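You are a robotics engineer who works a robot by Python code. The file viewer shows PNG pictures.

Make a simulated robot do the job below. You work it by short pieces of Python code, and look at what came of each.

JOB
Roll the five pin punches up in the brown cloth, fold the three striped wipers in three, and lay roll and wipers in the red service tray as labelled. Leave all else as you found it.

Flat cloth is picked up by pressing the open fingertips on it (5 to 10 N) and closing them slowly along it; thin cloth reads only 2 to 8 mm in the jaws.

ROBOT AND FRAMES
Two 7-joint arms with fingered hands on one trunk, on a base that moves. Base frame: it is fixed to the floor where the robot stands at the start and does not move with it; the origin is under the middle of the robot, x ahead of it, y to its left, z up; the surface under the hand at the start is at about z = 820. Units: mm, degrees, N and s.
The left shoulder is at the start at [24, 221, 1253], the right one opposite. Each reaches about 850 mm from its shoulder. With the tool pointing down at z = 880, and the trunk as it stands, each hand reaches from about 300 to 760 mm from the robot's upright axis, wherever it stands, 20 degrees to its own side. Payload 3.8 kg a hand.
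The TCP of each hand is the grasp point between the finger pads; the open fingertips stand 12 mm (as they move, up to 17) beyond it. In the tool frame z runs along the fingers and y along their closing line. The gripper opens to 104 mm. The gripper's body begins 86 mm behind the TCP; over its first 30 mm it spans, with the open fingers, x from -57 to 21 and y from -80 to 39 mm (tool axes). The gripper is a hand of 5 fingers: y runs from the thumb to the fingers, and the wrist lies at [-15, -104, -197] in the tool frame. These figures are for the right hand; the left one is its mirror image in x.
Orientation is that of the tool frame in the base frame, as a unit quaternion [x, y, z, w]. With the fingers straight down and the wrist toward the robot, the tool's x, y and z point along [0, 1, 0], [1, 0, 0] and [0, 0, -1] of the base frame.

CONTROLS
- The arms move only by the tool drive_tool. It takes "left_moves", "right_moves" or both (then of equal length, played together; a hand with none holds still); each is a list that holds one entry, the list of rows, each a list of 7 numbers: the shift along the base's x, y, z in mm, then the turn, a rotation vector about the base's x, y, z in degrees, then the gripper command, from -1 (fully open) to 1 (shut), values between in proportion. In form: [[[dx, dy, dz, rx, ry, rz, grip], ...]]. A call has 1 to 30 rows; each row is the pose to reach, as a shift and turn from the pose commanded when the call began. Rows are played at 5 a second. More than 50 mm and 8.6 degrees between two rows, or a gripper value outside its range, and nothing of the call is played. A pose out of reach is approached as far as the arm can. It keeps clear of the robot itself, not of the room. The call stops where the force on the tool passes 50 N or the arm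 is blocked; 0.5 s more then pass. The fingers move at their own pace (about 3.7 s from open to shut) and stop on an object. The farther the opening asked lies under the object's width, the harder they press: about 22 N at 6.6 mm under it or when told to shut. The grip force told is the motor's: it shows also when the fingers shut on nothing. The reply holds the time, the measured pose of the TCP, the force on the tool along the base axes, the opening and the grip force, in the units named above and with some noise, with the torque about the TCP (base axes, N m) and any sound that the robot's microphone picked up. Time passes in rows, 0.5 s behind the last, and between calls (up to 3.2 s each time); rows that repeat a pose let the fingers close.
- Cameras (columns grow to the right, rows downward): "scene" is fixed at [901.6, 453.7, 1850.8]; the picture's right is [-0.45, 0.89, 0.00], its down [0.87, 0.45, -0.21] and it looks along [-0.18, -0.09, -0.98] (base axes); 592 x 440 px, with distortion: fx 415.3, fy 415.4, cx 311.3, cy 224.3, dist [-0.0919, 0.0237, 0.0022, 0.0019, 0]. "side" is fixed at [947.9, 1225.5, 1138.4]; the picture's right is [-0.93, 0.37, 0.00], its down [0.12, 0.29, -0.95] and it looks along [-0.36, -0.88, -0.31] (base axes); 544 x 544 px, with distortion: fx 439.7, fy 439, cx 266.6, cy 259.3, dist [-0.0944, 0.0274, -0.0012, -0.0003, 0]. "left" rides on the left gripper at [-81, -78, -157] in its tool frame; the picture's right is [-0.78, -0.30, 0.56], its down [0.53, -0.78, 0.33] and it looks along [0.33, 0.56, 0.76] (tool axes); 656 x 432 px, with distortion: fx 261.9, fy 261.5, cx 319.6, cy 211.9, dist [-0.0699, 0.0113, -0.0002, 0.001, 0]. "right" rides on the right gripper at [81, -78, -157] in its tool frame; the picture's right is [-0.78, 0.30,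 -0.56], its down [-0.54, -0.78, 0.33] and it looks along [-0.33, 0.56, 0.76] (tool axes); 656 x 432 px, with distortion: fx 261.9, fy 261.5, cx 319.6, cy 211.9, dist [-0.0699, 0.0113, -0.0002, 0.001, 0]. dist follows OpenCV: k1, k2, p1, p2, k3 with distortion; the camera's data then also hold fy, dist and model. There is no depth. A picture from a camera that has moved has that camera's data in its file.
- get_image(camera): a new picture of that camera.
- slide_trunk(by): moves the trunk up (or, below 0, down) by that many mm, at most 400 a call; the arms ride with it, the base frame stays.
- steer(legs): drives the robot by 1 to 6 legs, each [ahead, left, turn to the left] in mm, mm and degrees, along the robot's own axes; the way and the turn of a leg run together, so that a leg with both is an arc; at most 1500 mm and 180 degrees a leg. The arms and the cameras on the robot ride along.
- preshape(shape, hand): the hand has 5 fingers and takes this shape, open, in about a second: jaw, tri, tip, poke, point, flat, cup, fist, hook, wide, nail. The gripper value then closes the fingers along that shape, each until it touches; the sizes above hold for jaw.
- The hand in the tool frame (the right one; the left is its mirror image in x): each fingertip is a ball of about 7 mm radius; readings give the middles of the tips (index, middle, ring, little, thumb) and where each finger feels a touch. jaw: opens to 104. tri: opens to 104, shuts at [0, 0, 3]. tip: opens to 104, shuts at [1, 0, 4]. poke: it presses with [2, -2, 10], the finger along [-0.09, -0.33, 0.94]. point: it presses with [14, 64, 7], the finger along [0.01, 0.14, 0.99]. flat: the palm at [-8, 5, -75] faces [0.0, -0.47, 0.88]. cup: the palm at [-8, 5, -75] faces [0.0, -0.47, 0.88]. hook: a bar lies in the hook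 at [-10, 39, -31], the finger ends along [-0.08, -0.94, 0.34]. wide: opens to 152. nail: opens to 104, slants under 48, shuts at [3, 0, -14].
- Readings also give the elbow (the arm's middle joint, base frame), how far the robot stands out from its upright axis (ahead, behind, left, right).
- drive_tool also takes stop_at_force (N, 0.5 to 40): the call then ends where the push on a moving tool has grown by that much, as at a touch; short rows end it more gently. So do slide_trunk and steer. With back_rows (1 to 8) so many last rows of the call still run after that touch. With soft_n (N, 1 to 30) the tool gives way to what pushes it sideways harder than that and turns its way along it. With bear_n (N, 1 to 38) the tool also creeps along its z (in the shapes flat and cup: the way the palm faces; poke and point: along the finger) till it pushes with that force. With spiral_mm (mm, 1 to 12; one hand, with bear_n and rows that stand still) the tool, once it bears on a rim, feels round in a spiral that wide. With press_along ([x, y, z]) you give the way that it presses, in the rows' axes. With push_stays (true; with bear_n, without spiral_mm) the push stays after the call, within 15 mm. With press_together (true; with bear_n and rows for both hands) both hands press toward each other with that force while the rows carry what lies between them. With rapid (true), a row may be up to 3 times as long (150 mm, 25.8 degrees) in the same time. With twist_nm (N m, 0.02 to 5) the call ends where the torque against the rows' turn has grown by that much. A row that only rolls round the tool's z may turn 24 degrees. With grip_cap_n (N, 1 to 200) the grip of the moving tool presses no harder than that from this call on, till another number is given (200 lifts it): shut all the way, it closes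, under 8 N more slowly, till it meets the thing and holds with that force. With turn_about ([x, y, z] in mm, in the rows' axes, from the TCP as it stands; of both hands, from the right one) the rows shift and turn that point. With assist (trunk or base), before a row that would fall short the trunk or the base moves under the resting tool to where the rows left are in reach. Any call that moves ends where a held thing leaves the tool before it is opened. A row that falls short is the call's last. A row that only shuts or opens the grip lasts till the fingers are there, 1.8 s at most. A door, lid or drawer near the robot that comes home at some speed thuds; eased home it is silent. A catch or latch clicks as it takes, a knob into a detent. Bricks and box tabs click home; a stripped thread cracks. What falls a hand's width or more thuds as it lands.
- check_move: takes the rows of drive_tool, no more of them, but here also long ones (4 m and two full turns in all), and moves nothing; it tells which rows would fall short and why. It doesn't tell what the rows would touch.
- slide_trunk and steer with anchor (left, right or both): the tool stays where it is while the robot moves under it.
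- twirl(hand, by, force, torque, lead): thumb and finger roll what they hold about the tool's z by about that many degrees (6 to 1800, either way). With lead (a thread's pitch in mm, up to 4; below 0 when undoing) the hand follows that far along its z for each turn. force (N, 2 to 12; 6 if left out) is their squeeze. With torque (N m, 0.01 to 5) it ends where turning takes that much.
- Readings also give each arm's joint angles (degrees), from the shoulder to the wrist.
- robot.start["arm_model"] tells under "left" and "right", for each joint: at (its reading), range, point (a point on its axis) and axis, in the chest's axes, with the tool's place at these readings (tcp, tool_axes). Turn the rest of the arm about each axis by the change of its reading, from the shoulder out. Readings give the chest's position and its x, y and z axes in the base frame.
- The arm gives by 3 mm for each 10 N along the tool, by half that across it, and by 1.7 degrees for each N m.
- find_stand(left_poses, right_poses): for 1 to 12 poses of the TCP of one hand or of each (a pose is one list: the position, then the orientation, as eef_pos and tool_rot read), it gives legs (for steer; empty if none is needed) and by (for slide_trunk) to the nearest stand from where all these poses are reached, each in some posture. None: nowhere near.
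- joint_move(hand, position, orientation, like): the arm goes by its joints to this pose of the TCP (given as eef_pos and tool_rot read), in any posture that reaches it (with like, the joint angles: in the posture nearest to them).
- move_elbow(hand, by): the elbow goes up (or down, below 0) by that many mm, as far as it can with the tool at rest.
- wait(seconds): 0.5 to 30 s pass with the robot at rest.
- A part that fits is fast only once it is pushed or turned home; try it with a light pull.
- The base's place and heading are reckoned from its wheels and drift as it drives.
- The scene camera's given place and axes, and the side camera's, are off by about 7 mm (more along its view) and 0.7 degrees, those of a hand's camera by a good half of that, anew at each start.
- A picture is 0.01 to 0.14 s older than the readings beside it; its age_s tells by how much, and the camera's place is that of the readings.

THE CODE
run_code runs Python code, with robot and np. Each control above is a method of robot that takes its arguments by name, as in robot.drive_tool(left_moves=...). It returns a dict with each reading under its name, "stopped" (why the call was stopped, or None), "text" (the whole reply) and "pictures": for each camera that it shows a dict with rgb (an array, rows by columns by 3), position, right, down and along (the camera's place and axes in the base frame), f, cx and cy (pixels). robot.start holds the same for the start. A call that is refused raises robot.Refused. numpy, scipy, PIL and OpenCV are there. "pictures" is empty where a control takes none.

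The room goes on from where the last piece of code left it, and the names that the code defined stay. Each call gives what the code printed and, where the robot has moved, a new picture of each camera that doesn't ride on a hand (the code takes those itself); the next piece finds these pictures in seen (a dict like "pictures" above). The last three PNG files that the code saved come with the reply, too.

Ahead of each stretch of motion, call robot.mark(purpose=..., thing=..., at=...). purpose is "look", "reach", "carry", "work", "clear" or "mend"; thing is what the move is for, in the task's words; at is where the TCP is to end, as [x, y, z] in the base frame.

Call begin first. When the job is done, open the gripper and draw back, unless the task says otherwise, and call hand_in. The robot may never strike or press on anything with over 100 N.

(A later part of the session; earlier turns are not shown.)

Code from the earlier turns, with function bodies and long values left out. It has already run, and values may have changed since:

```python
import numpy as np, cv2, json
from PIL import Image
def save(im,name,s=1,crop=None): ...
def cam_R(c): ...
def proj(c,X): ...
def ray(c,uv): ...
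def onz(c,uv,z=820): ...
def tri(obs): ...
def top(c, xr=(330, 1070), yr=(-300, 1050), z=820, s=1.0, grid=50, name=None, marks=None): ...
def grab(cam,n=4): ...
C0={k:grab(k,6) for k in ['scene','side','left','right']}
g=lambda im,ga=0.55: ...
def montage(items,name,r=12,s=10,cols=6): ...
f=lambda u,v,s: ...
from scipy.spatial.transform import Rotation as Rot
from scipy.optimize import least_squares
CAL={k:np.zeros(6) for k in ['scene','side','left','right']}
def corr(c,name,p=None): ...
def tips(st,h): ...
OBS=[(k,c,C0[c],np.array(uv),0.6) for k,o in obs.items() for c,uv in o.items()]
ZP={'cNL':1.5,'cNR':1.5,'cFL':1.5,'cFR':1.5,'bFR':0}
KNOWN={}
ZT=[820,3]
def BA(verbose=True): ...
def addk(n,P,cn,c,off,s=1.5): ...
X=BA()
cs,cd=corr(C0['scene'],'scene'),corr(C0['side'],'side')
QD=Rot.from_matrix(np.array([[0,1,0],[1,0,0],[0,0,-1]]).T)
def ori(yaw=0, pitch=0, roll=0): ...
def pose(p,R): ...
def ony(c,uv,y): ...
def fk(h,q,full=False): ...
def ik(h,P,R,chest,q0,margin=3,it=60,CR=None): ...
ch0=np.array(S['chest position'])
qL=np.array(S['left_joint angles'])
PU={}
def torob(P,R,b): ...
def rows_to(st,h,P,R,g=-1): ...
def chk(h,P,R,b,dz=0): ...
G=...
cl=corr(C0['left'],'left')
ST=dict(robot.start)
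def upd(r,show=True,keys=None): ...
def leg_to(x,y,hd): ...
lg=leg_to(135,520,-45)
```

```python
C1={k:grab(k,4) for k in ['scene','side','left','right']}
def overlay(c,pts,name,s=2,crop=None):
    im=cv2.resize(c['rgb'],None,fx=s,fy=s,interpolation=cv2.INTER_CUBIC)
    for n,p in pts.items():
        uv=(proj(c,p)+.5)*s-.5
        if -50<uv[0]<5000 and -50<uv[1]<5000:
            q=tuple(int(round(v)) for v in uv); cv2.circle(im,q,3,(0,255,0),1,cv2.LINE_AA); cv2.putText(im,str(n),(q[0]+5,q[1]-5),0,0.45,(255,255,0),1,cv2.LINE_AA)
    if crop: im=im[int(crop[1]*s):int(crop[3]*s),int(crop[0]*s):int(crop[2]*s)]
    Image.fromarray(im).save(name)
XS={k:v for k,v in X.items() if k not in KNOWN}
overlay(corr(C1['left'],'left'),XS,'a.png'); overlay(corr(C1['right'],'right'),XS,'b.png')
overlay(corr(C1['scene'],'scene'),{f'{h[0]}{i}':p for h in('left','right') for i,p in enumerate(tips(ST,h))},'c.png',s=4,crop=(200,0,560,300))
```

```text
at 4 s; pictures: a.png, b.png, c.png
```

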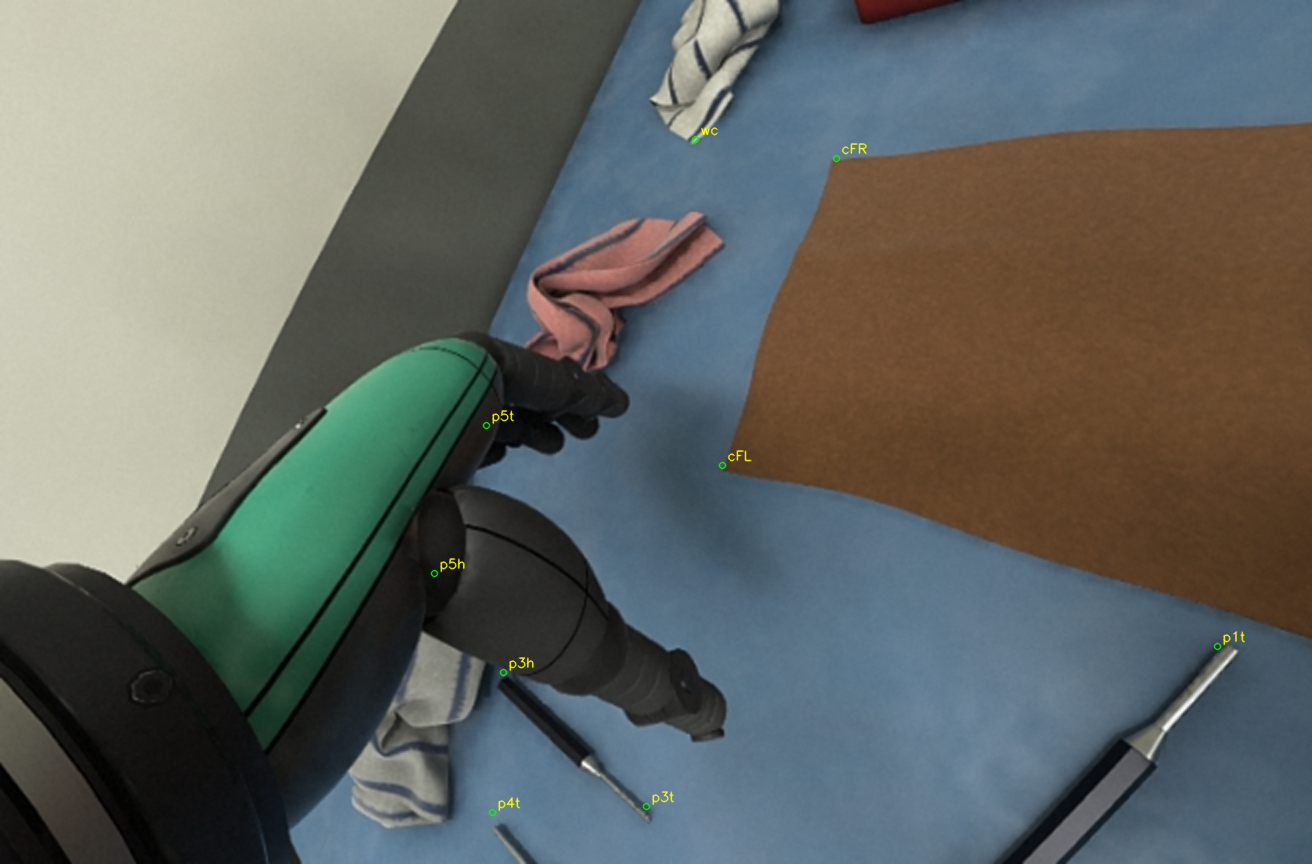

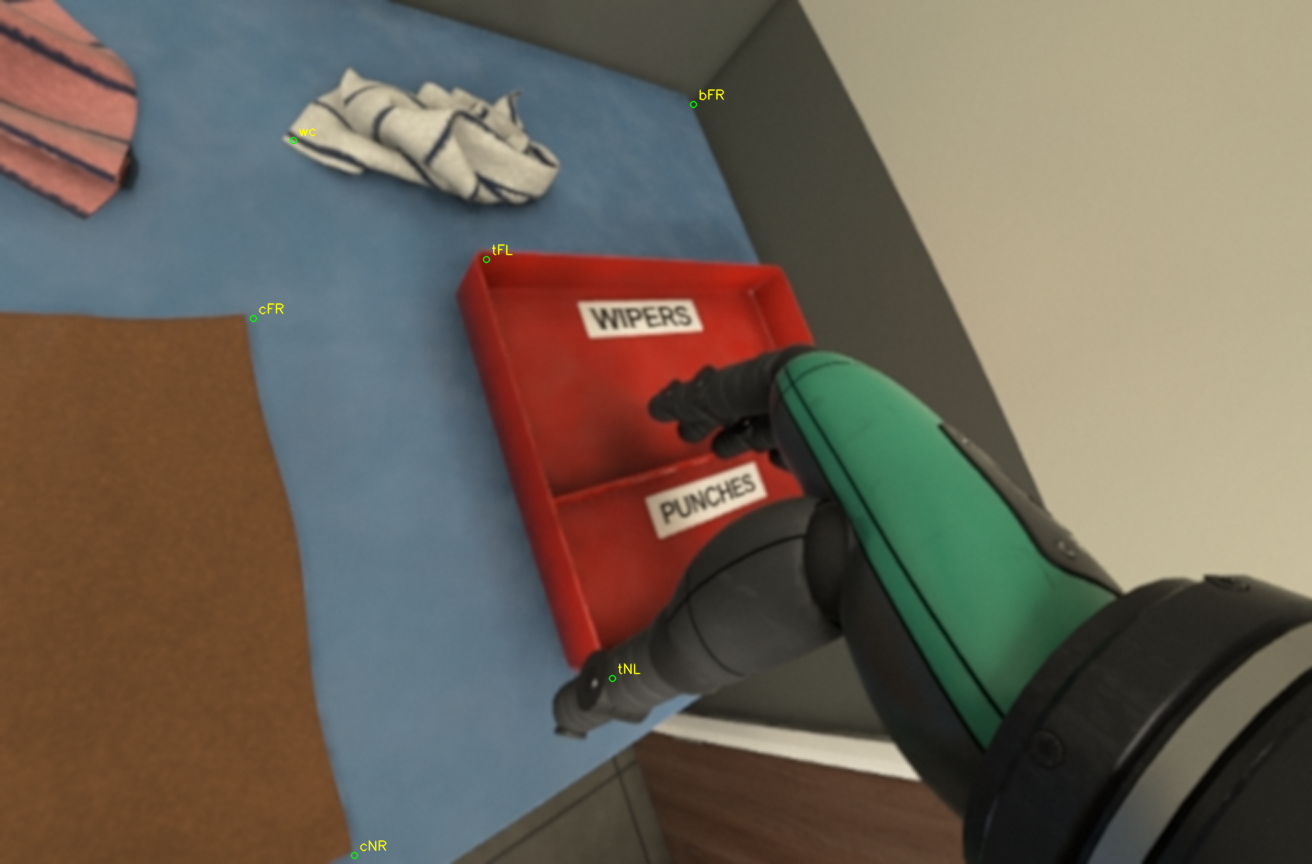

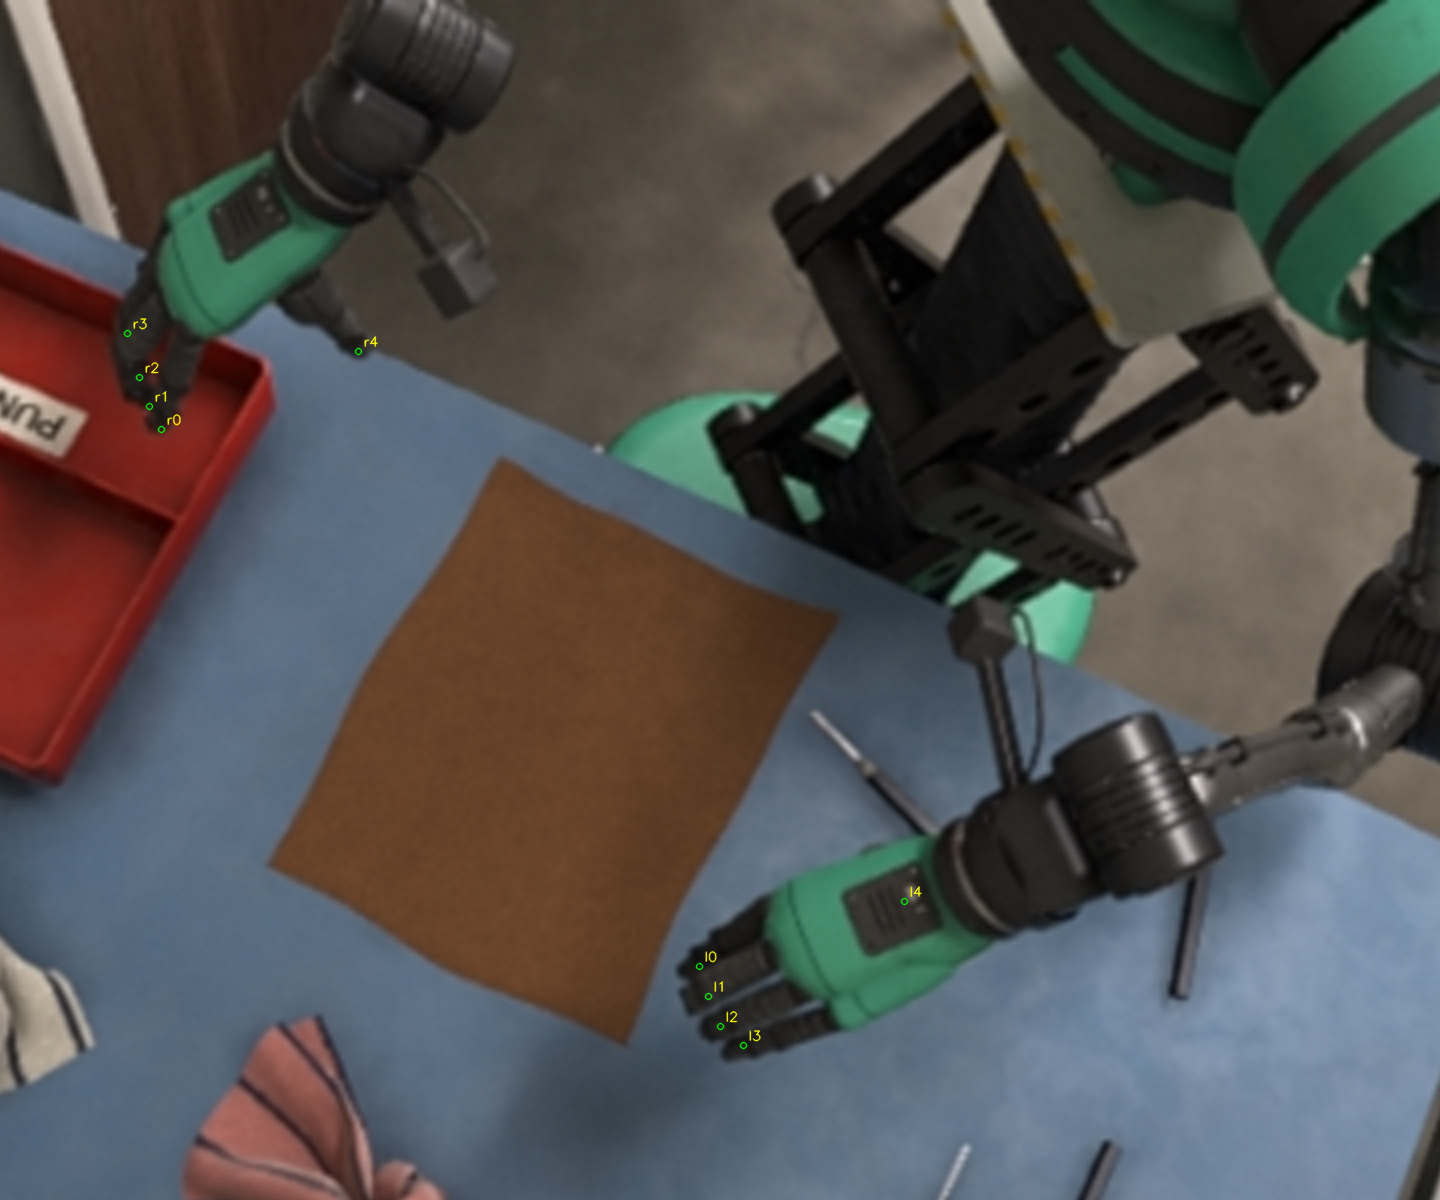

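```python
# views: id -> (camname, raw cam, stand)
VIEWS={}; STANDS={0:dict(b=np.zeros(2),p=np.zeros(3))}
for k in C0: VIEWS[k+'0']=(k,C0[k],0)
OB=[(n,cn+'0',uv,s) for n,cn,c,uv,s in OBS]
def newstand():
    k=max(STANDS); old=STANDS[k]; b=np.array(ST['robot x, y, heading'][:2])
    w=o2w(np.r_[b,0],k)
    STANDS[k+1]=dict(b=b,p=np.r_[w[:2]-b,old['p'][2]]); return k+1
def o2w(P,k=None,p=None,vec=False):
    s=STANDS[max(STANDS) if k is None else k]; p=s['p'] if p is None else p
    Z=Rot.from_euler('z',p[2],degrees=True); P=np.array(P,float)
    if vec: return Z.apply(P)
    b=np.r_[s['b'],0]; return Z.apply(P-b)+b+[p[0],p[1],0]
def w2o(P,vec=False):
    s=STANDS[max(STANDS)]; p=s['p']; Z=Rot.from_euler('z',-p[2],degrees=True); P=np.array(P,float)
    if vec: return Z.apply(P)
    b=np.r_[s['b'],0]; return Z.apply(P-b-[p[0],p[1],0])+b
def wcam(c,name,k=None,cp=None,sp=None):
    d=corr(c,name,cp)
    if name in('left','right'):
        d['position']=o2w(d['position'],k,sp)
        for a in('right','down','along'): d[a]=o2w(d[a],k,sp,True)
    return d
def BA(verbose=True):
    names=sorted({o[0] for o in OB}); cams=list(CAL); sts=[k for k in STANDS if k>0]
    hv=[v for v in VIEWS if VIEWS[v][0] in('left','right')]
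    X0=[]
    for n in names:
        oo=[(wcam(VIEWS[v][1],VIEWS[v][0],VIEWS[v][2]),uv) for m,v,uv,s in OB if m==n]
        X0.append(KNOWN[n][0] if n in KNOWN else (tri(oo)[0] if len(oo)>1 else onz(*oo[0])))
    x0=np.r_[np.concatenate([CAL[c] for c in cams]),820,np.ravel([STANDS[k]['p'] for k in sts]),np.zeros(6*len(hv)),np.ravel(X0)]
    i1=25+3*len(sts); i2=i1+6*len(hv)
    byv={v:[(n,uv,s) for n,w,uv,s in OB if w==v] for v in VIEWS}
    def res(x,det=False):
        r=[];X=dict(zip(names,x[i2:].reshape(-1,3)));cp={c:x[6*i:6*i+6] for i,c in enumerate(cams)}
        sp={0:np.zeros(3),**dict(zip(sts,x[25:i1].reshape(-1,3)))}; vp=dict(zip(hv,x[i1:i2].reshape(-1,6)))
        E=[]
        for v,(cn,c,k) in VIEWS.items():
            if not byv[v]: continue
            d=wcam(c,cn,k,cp[cn]+vp.get(v,0),sp[k])
            e=proj(d,np.array([X[n] for n,_,_ in byv[v]]))-np.array([u for _,u,_ in byv[v]])
            r+=list((e/np.array([s for _,_,s in byv[v]])[:,None]).ravel()); E+=[(n,v,ee) for (n,_,_),ee in zip(byv[v],e)]
        for c in cams:
            k=1 if c in('scene','side') else .6
            r+=list(cp[c]/(k*np.array([5,5,8,.5,.5,.5])))
        for v in hv: r+=list(vp[v]/np.array([1.2,1.2,1.2,.15,.15,.15]))
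        for k in sts: r+=list(sp[k]/[40,40,4])
        r.append((x[24]-ZT[0])/ZT[1])
        for n,z in ZP.items():
            if n in X: r.append((X[n][2]-x[24]-z)/1.0)
        for n,(p,s) in KNOWN.items():
            if n in X: r+=list((X[n]-p)/s)
        return (X,cp,sp,vp,E) if det else np.array(r)
    s=least_squares(res,x0,loss='soft_l1',f_scale=2)
    X,cp,sp,vp,E=res(s.x,True)
    for c in cams: CAL[c]=cp[c].copy()
    for k in sts: STANDS[k]['p']=sp[k].copy()
    if verbose:
        print('table',s.x[24],{k:np.round(sp[k],2).tolist() for k in sts}); 
        for c in cams: print(c,np.round(cp[c],2).tolist())
        for v in hv: print(v,np.round(vp[v],2).tolist())
        for n in names: print(n,X[n],[(cn,e.round(1).tolist()) for m,cn,e in E if m==n and np.abs(e).max()>1])
    return X
k=newstand()
VIEWS['left1']=('left',C1['left'],1); VIEWS['right1']=('right',C1['right'],1)
new={'left1':{'cFR':(833,160),'cFL':(728,473),'p1t':(1231,648),'p3h':(507,680),'p3t':(649,820),'p4t':(498,826),'wc':(692,143)},
     'right1':{'cFR':(245,314),'cNR':(353,852),'wc':(283,138),'bFR':(693,97),'tFL':(480,254)}}
for v,o in new.items():
    for n,uv in o.items(): OB.append((n,v,np.array(f(*uv,2)),0.7))
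X=BA()
montage([(n+' '+v,VIEWS[v][1],f(*uv,2)) for v,o in new.items() for n,uv in o.items()],'a.png',r=10,s=10,cols=6)
```

```text
table 816.2584004437283 {1: [3.62, 2.96, -0.73]}
scene [0.54, -3.71, 9.23, -0.35, -0.22, -0.81]
side [1.79, 6.22, -4.37, 0.38, 0.01, -0.02]
left [-0.82, -2.13, 2.26, -0.18, 0.09, 0.16]
right [-1.59, -3.24, 1.49, -0.05, -0.28, 0.08]
left0 [0.13, -0.55, -0.02, -0.06, -0.01, 0.13]
right0 [-0.37, -0.78, -0.26, -0.04, -0.13, -0.05]
left1 [-0.26, 0.22, 0.15, 0.01, 0.04, -0.08]
right1 [0.12, 0.29, 0.35, 0.03, 0.06, 0.07]
bFR [1067.7 -330.3  815.6] [('right1', [-1.5, -0.2])]
cFL [728.9 495.5 817.3] []
cFR [726.6 242.1 818.1] []
cNL [406.8 503.4 819. ] []
cNR [404.2 249.7 817.6] []
l0 [418.2 390.1 972.1] [('scene0', [-0.3, 1.6])]
l1 [420.5 406.8 970.6] []
l4 [302.1 395.9 974.1] []
p1h [535.2 649.4 822.5] []
p1t [480.4 511.  822. ] []
p2h [550.  795.4 823.1] []
p2t [400.7 766.9 822.9] []
p3h [844.7 699.9 822.4] []
p3t [695.6 710.3 822.9] []
p4h [652.  790.9 822.4] []
p4t [803.  786.5 822.6] []
p5h [973.5 671.3 823. ] []
p5t [989.5 523.4 823.3] []
r0 [ 590.9   17.7 1021.7] []
r4 [ 474.1   11.4 1023.3] [('scene0', [0.1, 1.0])]
tFL [740.4  96.  872.3] []
tNL [439.3  97.1 872.5] [('scene0', [0.0, 2.1])]
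wc [877.6 198.2 817. ] []
at 4 s; pictures: a.png
```

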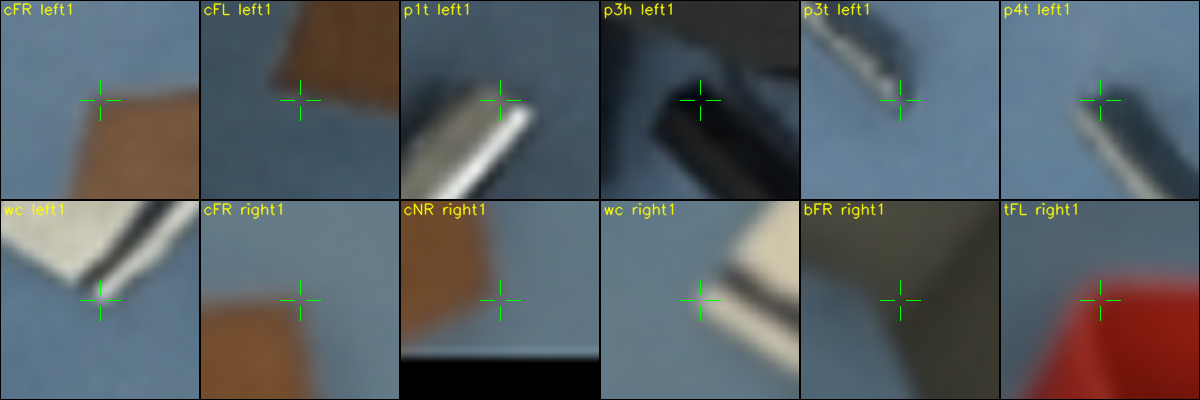

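```python
from scipy.interpolate import PchipInterpolator, CubicSpline
from scipy.spatial.transform import Slerp
def ZR(): return Rot.from_euler('z',STANDS[max(STANDS)]['p'][2],degrees=True)
def cur(h): return o2w(ST[h+'_eef_pos']), ZR()*Rot.from_quat(ST[h+'_tool_rot'])
def wtips(h): return o2w(tips(ST,h))
def ypr(R):
    e=(R*QD.inv()).as_euler('ZXY',degrees=True); return np.array([e[0],-e[2],e[1]])
GR={'left':-1.,'right':-1.}; OPEN={'left':104.,'right':104.}
def gv(mm,h='left'): return float(np.clip(1-2*mm/OPEN[h],-1,1))
def plan(W,v=38,w=7.,ease=True,nmin=2,hold=0,n=None):
    """W: {hand:[(P,R,opening or None),...]} all lists equally long; smooth path through the waypoints"""
    D={}
    for h,wp in W.items():
        P0,R0=cur(h); Ps=[P0];Rs=[R0];gs=[GR[h]]
        for P,R,o in wp:
            Ps.append(Ps[-1] if P is None else np.array(P,float)); Rs.append(Rs[-1] if R is None else R); gs.append(gs[-1] if o is None else gv(o,h))
        D[h]=(np.array(Ps),Rot.concatenate(Rs),np.array(gs))
    seg=np.max([np.maximum(np.linalg.norm(np.diff(P,axis=0),axis=1)/v,np.degrees((R[1:]*R[:-1].inv()).magnitude())/w) for P,R,g_ in D.values()],0)
    seg=np.maximum(seg,0.3); T=np.r_[0,np.cumsum(seg)]
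    N=n or max(nmin,int(np.ceil(T[-1]+(1.5 if ease else 0))))
    while True:
        u=np.arange(1,N+1)/N
        if ease and N>3:
            a=min(1.5/N,.5); vm=1/(1-a)
            u=np.where(u<a,vm*u*u/(2*a),np.where(u>1-a,1-vm*(1-u)**2/(2*a),vm*(u-a/2)))
        t=np.clip(u*T[-1],0,T[-1]); out={};ok=True
        for h,(P,R,g_) in D.items():
            p=PchipInterpolator(T,P)(t); r=Slerp(T,R)(t); gg=np.interp(t,T,g_)
            if np.linalg.norm(np.diff(np.r_[P[:1],p],axis=0),axis=1).max()>48: ok=False
            rr=Rot.concatenate([R[0],r])
            if np.degrees((rr[1:]*rr[:-1].inv()).magnitude()).max()>8.3: ok=False
            rows=np.c_[w2o(p-P[0],True),w2o(np.degrees((r*R[0].inv()).as_rotvec()),True),gg]
            out[h]=np.r_[rows,np.repeat(rows[-1:],hold,0)]
        if ok: return out
        N+=1
KEYS=['clock','eef_pos','wrist_force','opening','grasp_force','touch','joint angles','elbow','sound','mean']
def report(hs):
    for h in hs:
        P,R=cur(h); print(h,'W',P,'ypr',ypr(R),'F',ST[h+'_wrist_force'],'open',ST[h+'_opening'],'gf',ST[h+'_grasp_force'],'q',np.round(ST[h+'_joint angles']).astype(int).tolist(),'elb',np.round(ST[h+'_elbow']))
STD=set(robot.start)
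def extra(r):
    for l in r['text'].split('\n'):
        if l.split(':')[0] not in STD: print('  >',l)
    if r.get('stopped'): print('STOPPED',r['stopped'])
def check(rows):
    if len(next(iter(rows.values())))>30:
        N=len(next(iter(rows.values()))); idx=np.unique(np.linspace(0,N-1,30).round().astype(int)); rows={h:r[idx] for h,r in rows.items()}
    t=robot.check_move(**{h+'_moves':[r.tolist()] for h,r in rows.items()})['text']
    return '\n'.join(l for l in t.split('\n') if 'fingertips at the last' not in l)
def play(rows,chk=True,**kw):
    if chk:
        t=check(rows)
        if 'every row is in reach' not in t: raise RuntimeError(t)
    N=len(next(iter(rows.values()))); i=0; base={h:np.zeros(7) for h in rows}
    while i<N:
        j=N if N-i<=30 else i+min(30,(N-i+1)//2 if N-i<=60 else 30)
        mv={}
        for h,r in rows.items():
            q=r[i:j].copy(); q[:,:3]-=base[h][:3]
            q[:,3:6]=np.degrees((Rot.from_rotvec(np.radians(r[i:j,3:6]))*Rot.from_rotvec(np.radians(base[h][3:6])).inv()).as_rotvec())
            mv[h+'_moves']=[q.tolist()]; base[h]=r[j-1]; GR[h]=float(r[j-1,6])
        res=upd(robot.drive_tool(**mv,**kw),False); extra(res)
        if res['stopped']: break
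        i=j
    report(rows); return res
def go(left=None,right=None,v=38,w=7.,ease=True,nmin=2,hold=0,n=None,chk=True,**kw):
    W={h:x for h,x in(('left',left),('right',right)) if x}
    return play(plan(W,v,w,ease,nmin,hold,n),chk,**kw)
def shape(h,s):
    r=upd(robot.preshape(shape=s,hand=h),False); GR[h]=-1.; OPEN[h]=152. if s=='wide' else 104.; extra(r); print(h,s,ST[h+'_fingertips'])
def mark(p,thing,at): robot.mark(purpose=p,thing=thing,at=[float(x) for x in w2o(at)])
def cam(name,n=3): return wcam(grab(name,n),name)
for i in range(1,6):
    h,t=X[f'p{i}h'],X[f'p{i}t']; d=(t-h)[:2]; d/=np.linalg.norm(d)
    PU[i]=dict(h=h[:2],d=d,g=h[:2]+58*d,ang=np.degrees(np.arctan2(d[1],d[0])))
g1=PU[1]['g']; R1=ori(PU[1]['ang']+90)
print(check(plan({'left':[([*g1,865],R1,40),([*g1,825],R1,40)]})))
mark('reach','pin punch',[*g1,829])
shape('left','tri')
r=go(left=[([g1[0]+25,g1[1]-8,910],R1,45),([*g1,862],R1,40)])
print(ST['left_fingertips'])
c=cam('left'); overlay(c,{'h':X['p1h'],'t':X['p1t'],'g':[*g1,823],**{i:p for i,p in enumerate(wtips('left'))}},'a.png')
```

```text
left hand would fall short: row 3, 4, 5, 6, 7, 8 (row 3: joint 4 at its end (1 is at the shoulder); short by 40.0 mm and 4.0 degrees; another posture of the arm reaches the last pose; with assist the robot looks for a place from which the rows are in reach)
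left tri [[-7.8, 58.1, 3.4], [9.1, 58.3, 4.2], [24.8, -7.3, -52.5], [36.3, -8.6, -56.1], [-0.1, -59.7, 2.3]]
Traceback (most recent call last):
  File "code14", line 81, in <module>
    r=go(left=[([g1[0]+25,g1[1]-8,910],R1,45),([*g1,862],R1,40)])
  File "code14", line 69, in go
    return play(plan(W,v,w,ease,nmin,hold,n),chk,**kw)
  File "code14", line 54, in play
    if 'every row is in reach' not in t: raise RuntimeError(t)
                                         ^^^^^^^^^^^^^^^^^^^^^
RuntimeError: left hand would fall short: row 3, 4, 5, 6, 7 (row 3: joint 4 at its end (1 is at the shoulder); short by 27.0 mm and 4.0 degrees; the last pose is in reach with the trunk moved by 50.0 mm; with assist the robot looks for a place from which the rows are in reach)
at 5 s; pictures: scene, side
```

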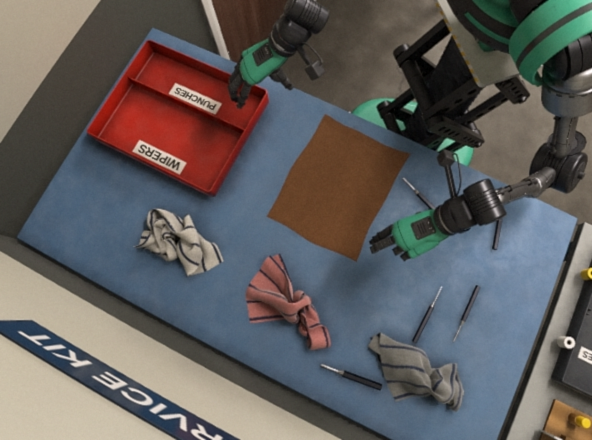

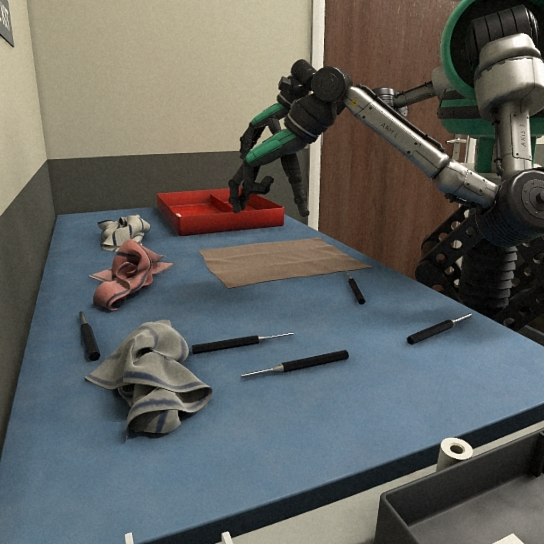

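```python
PL=np.array([505,378])
for i,yw in [(5,PU[5]['ang']+90),(3,PU[3]['ang']-270),(4,PU[4]['ang']-90),(2,PU[2]['ang']+90)]:
  for pt in ([0,4,8] if i==5 else [0]):
    g_=PU[i]['g'];R=ori(yw,pt)
    mid=(g_+PL)/2+([80,-60] if i==2 else [0,-20])
    rows=plan({'left':[([*g_,900],R,40),([*g_,827],R,40),([*g_,880],R,40),([*mid,900],ori(yw*0.6),40),([*PL,865],ori(0),40),([*PL,829],ori(0),40)]})
    print(i,pt,len(rows['left']),check(rows))
```

```text
5 0 35 every row is in reach
5 4 35 every row is in reach
5 8 35 every row is in reach
3 0 29 every row is in reach
4 0 31 every row is in reach
2 0 34 every row is in reach
at 5 s; pictures: scene, side
```

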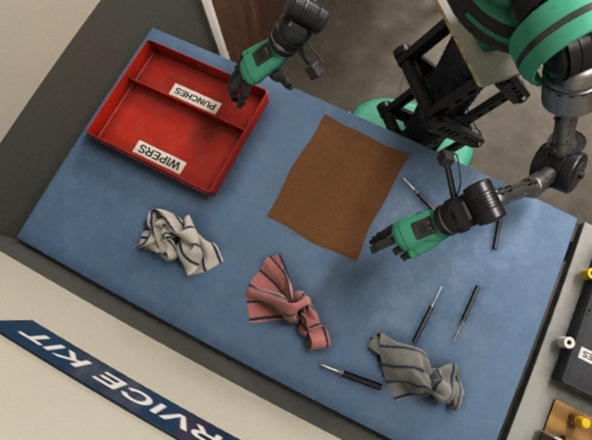

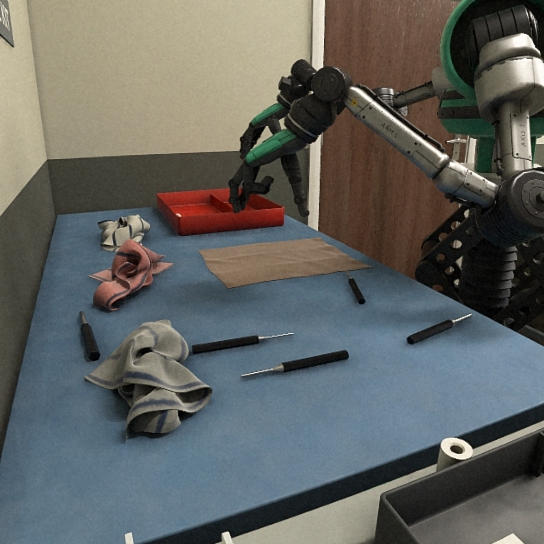

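```python
def hover(i,yw,via=None,z=862,pitch=0):
    g_=PU[i]['g']; R=ori(yw,pitch)
    mark('reach','pin punch',[*g_,829])
    wp=(via or [])+[([*g_,z+25],R,36),([*g_,z],R,36)]
    go(left=wp); print(ST['left_fingertips'])
    c=cam('left'); 
    h=PU[i]['h'];d=PU[i]['d']
    overlay(c,{'h':[*h,823],'t':[*(h+150*d),823],'g':[*g_,823],**{i:p for i,p in enumerate(wtips('left'))}},'a.png')
    top(c,xr=(g_[0]-110,g_[0]+110),yr=(g_[1]-110,g_[1]+110),z=823,s=4,grid=10*2,name='b.png',marks=[h,g_,h+150*d,cur('left')[0]])
    return c
c=hover(3,PU[3]['ang']-270)
```

```text
> left joints allow a turn about the tool's z of: [80.0, -270.0]
left W [786.5 704.1 861.4] ypr [-94.2   0.1  -0.3] F [-0.1, 0.4, -0.3] open 35.3 gf 0.2 q [2, 50, 30, 61, 79, -92, -90] elb [ 473.  808. 1075.]
[[-9.1, 23.7, 4.3], [8.7, 24.4, 4.1], [24.6, -6.4, -55.6], [35.7, -8.3, -61.8], [0.1, -25.0, 3.6]]
at 8 s; pictures: scene, side, a.png, b.png
```

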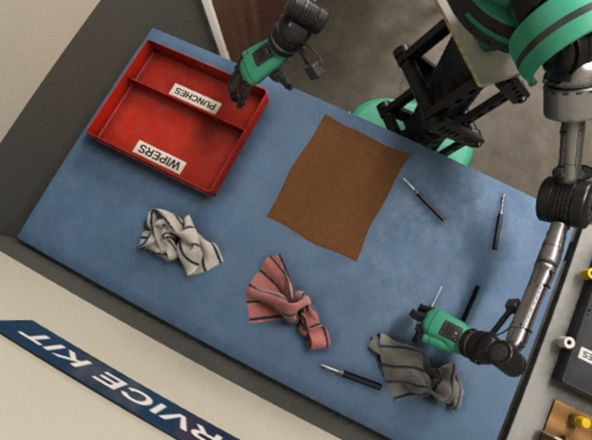

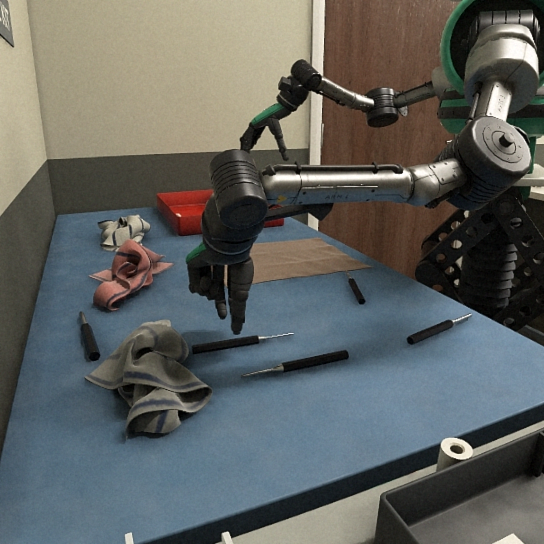

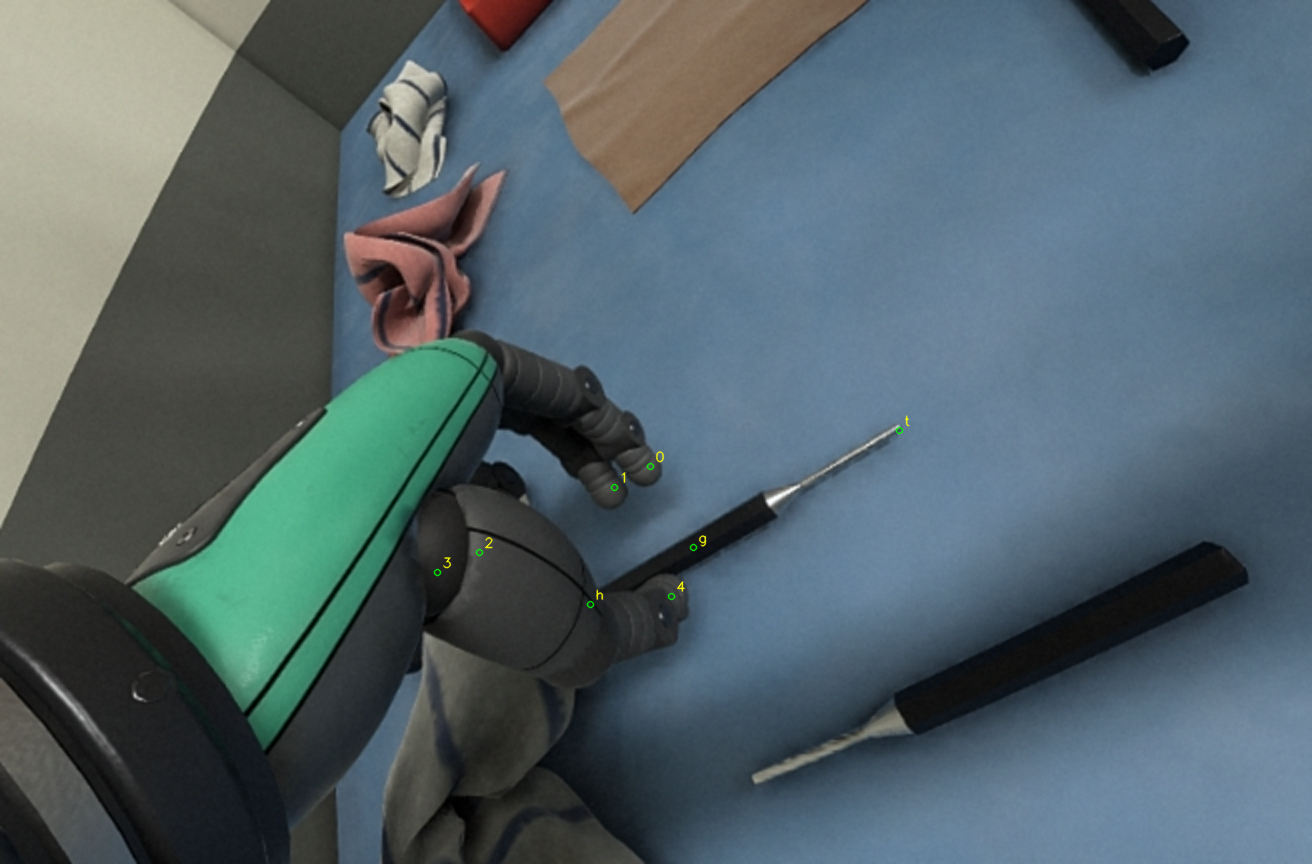

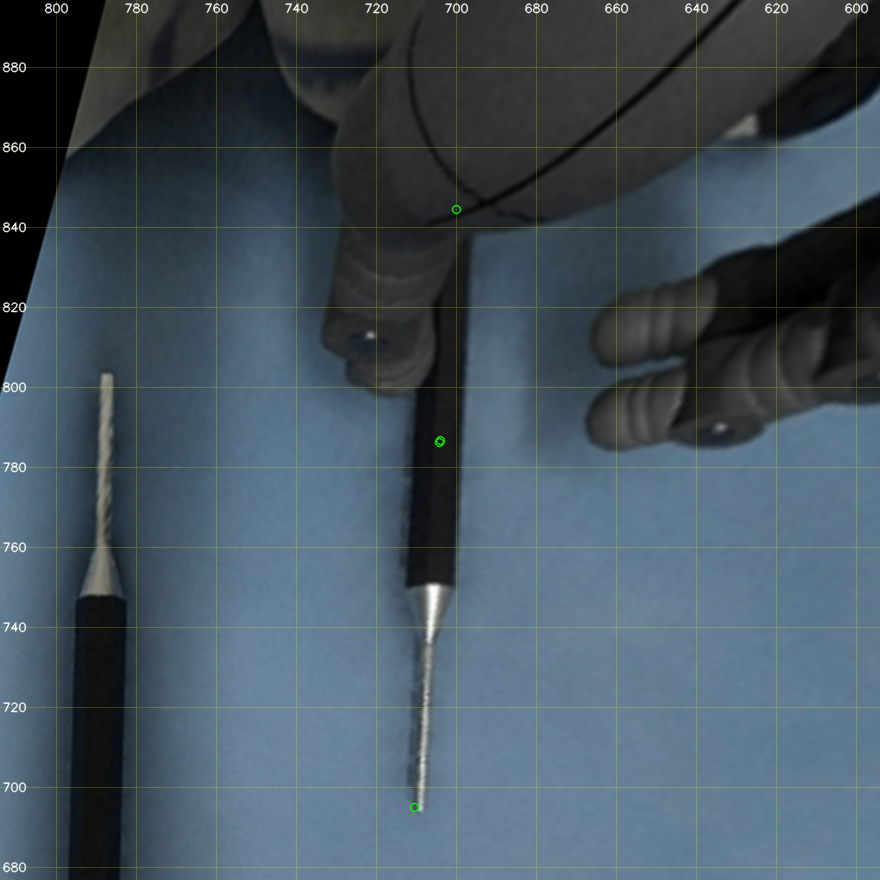

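```python
R=ori(-93.3)
go(left=[([791,703.7,836],R,26)],v=15,ease=False)
r=go(left=[([791,703.7,822],R,26)],v=3,ease=False,stop_at_force=2.5,chk=False)
print(ST['left_fingertips'],wtips('left'))
```

```text
> left joints allow a turn about the tool's z of: [40.0, -250.0]
left W [791.2 703.6 836.7] ypr [-93.   -0.2   0.1] F [-0.2, 0.3, 0.4] open 24.8 gf 0.2 q [4, 49, 28, 57, 77, -89, -93] elb [ 477.  799. 1072.]
  > left_touch: [[-13.1, 20.8, 11.3], -, -, -, -]
  > left joints allow a turn about the tool's z of: [30.0, -250.0]
  > stopped in row 5 (left hand): the force on the tool changed by as much as was asked; the commanded pose now lies on the row's line, as far along as the tool got
STOPPED stopped in row 5 (left hand): the force on the tool changed by as much as was asked; the commanded pose now lies on the row's line, as far along as the tool got
left W [791.4 703.5 827.4] ypr [-93.1  -0.1   0.1] F [0.0, 0.1, 1.1] open 25.6 gf 0.0 q [6, 48, 27, 54, 77, -88, -94] elb [ 479.  796. 1071.]
[[-9.3, 20.1, 3.3], [9.3, 19.9, 4.2], [25.0, -7.2, -55.5], [35.7, -8.3, -61.8], [0.2, -20.6, 2.3]] [[781.  683.9 824. ]
 [799.6 683.1 823.2]
 [816.6 709.2 883. ]
 [827.3 709.7 889.3]
 [792.7 724.  825.1]]
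at 10 s; pictures: scene, side
```

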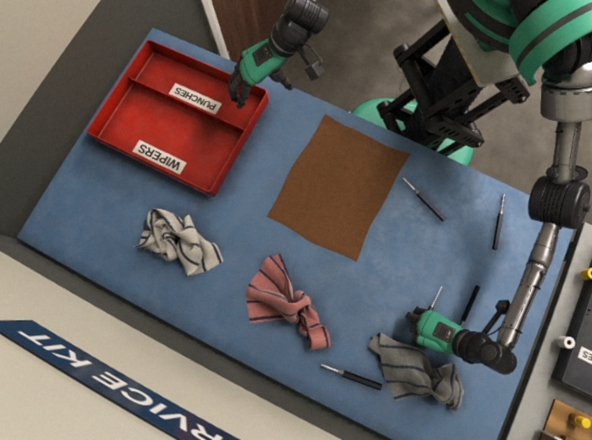

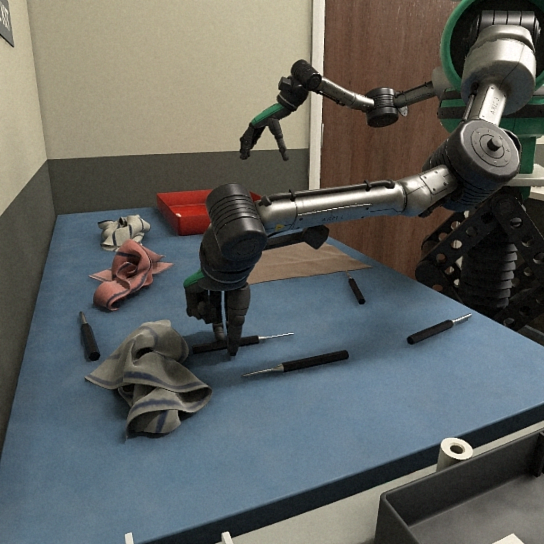

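```python
def grip(h,mm,n=1,**kw):
    g_=gv(mm,h); GR[h]=g_
    r=upd(robot.drive_tool(**{h+'_moves':[[[0,0,0,0,0,0,g_]]*n]},**kw),False); extra(r); report([h]); return r
grip('left',0,2,grip_cap_n=12)
print(ST['left_fingertips'])
mark('carry','pin punch',[492,376,829])
P,R=cur('left')
go(left=[(P+[0,0,12],R,0),(P+[-8,-8,45],R,0)],v=14)
c=cam('left'); save(c['rgb'],'a.png',2)
```

```text
> left_mean force: [-0.15, 0.48, 2.29]
  > left_touch: [[-9.3, 4.0, 6.4], [8.7, 3.3, 7.3], -, -, [-0.4, -7.4, 6.7]]
  > right_mean force: [0.27, -0.07, 0.05]
  > left joints allow a turn about the tool's z of: [30.0, -250.0]
left W [791.2 703.7 827.9] ypr [-93.1  -0.2   0.1] F [-0.3, 0.5, 2.5] open 4.3 gf 4.7 q [6, 49, 27, 55, 77, -88, -94] elb [ 479.  796. 1071.]
[[-8.9, 8.4, 4.7], [8.5, 7.5, 3.4], [24.8, -7.3, -59.1], [36.4, -7.6, -64.8], [-0.1, -12.6, 2.1]]
  > left joints allow a turn about the tool's z of: [80.0, -270.0]
  > stopped in row 4 (left hand): the held thing left the tool; the commanded pose is now the measured one
STOPPED stopped in row 4 (left hand): the held thing left the tool; the commanded pose is now the measured one
left W [786.  698.5 863. ] ypr [-93.   -0.2   0.1] F [0.0, 0.2, 0.1] open 0.0 gf 3.6 q [1, 49, 31, 63, 78, -91, -88] elb [ 470.  808. 1072.]
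at 13 s; pictures: scene, side, a.png
```

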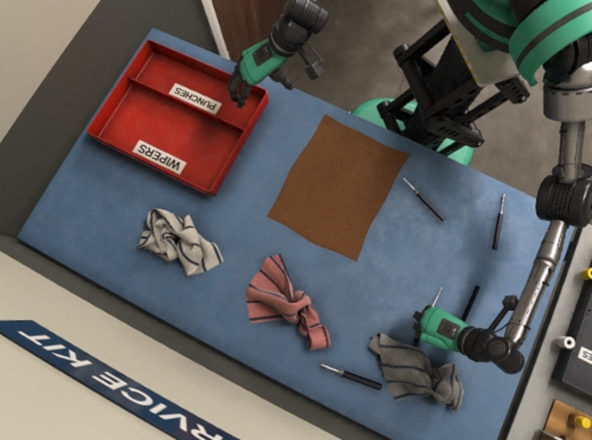

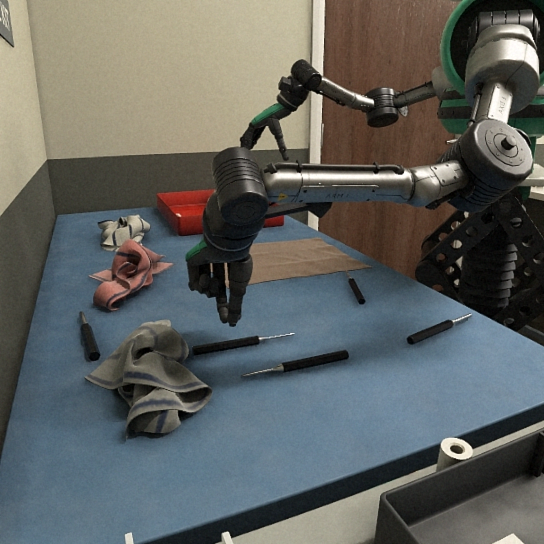

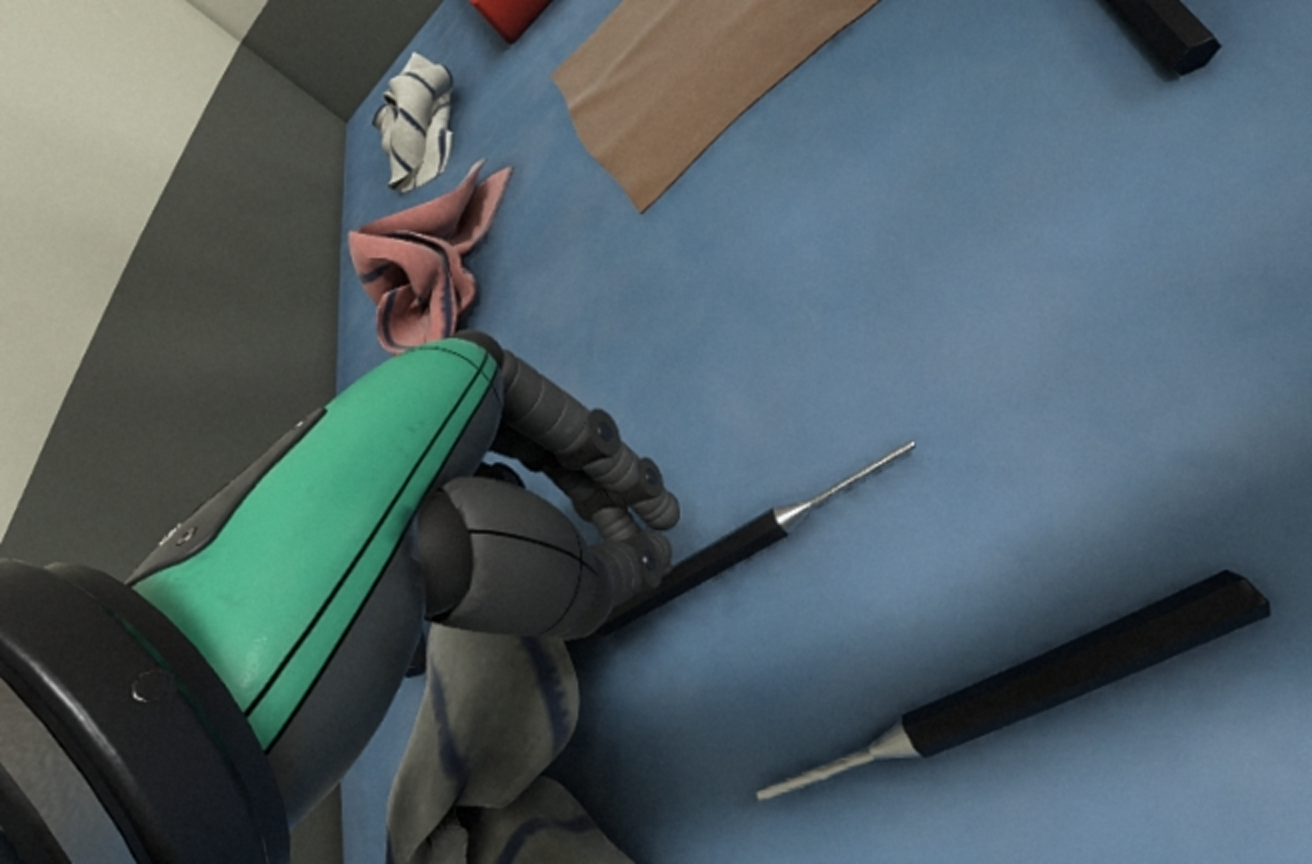

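```python
mark('mend','pin punch',[791,704,812])
shape('left','nail')
go(left=[([793,703.7,850],ori(-93.3),22)],n=1,hold=0)
grip('left',22,1)
print(ST['left_fingertips'],wtips('left'))
c=cam('left'); overlay(c,{i:p for i,p in enumerate(wtips('left'))},'a.png')
top(c,xr=(680,900),yr=(600,820),z=822,s=4,grid=20,name='b.png',marks=[(wtips('left')[0]+wtips('left')[4])/2])
```

```text
left nail [[-1.8, 57.9, 3.3], [8.9, -5.2, -44.0], [26.1, -7.6, -54.4], [37.0, -8.1, -62.6], [-0.4, -58.3, 2.1]]
  > left joints allow a turn about the tool's z of: [40.0, -260.0]
left W [792.3 703.4 850.2] ypr [-93.1  -0.1  -0. ] F [-0.2, -0.1, 0.3] open 51.1 gf 0.1 q [4, 50, 29, 58, 78, -90, -91] elb [ 477.  802. 1074.]
  > left_mean force: [-0.09, -0.15, 0.21]
  > right_mean force: [0.3, 0.06, -0.05]
  > left joints allow a turn about the tool's z of: [40.0, -260.0]
left W [792.4 703.2 850.1] ypr [-93.   -0.1   0.1] F [-0.2, -0.4, 0.3] open 24.5 gf 0.6 q [4, 50, 29, 58, 78, -90, -91] elb [ 477.  802. 1074.]
[[-2.7, 18.1, -13.9], [9.6, -3.6, -46.5], [26.1, -7.6, -54.4], [37.0, -8.1, -62.6], [-2.1, -19.9, -15.4]] [[788.7 685.3 864. ]
 [802.  706.2 896.6]
 [818.7 709.4 904.6]
 [829.6 709.3 912.8]
 [791.3 723.2 865.5]]
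at 15 s; pictures: scene, side, a.png, b.png
```

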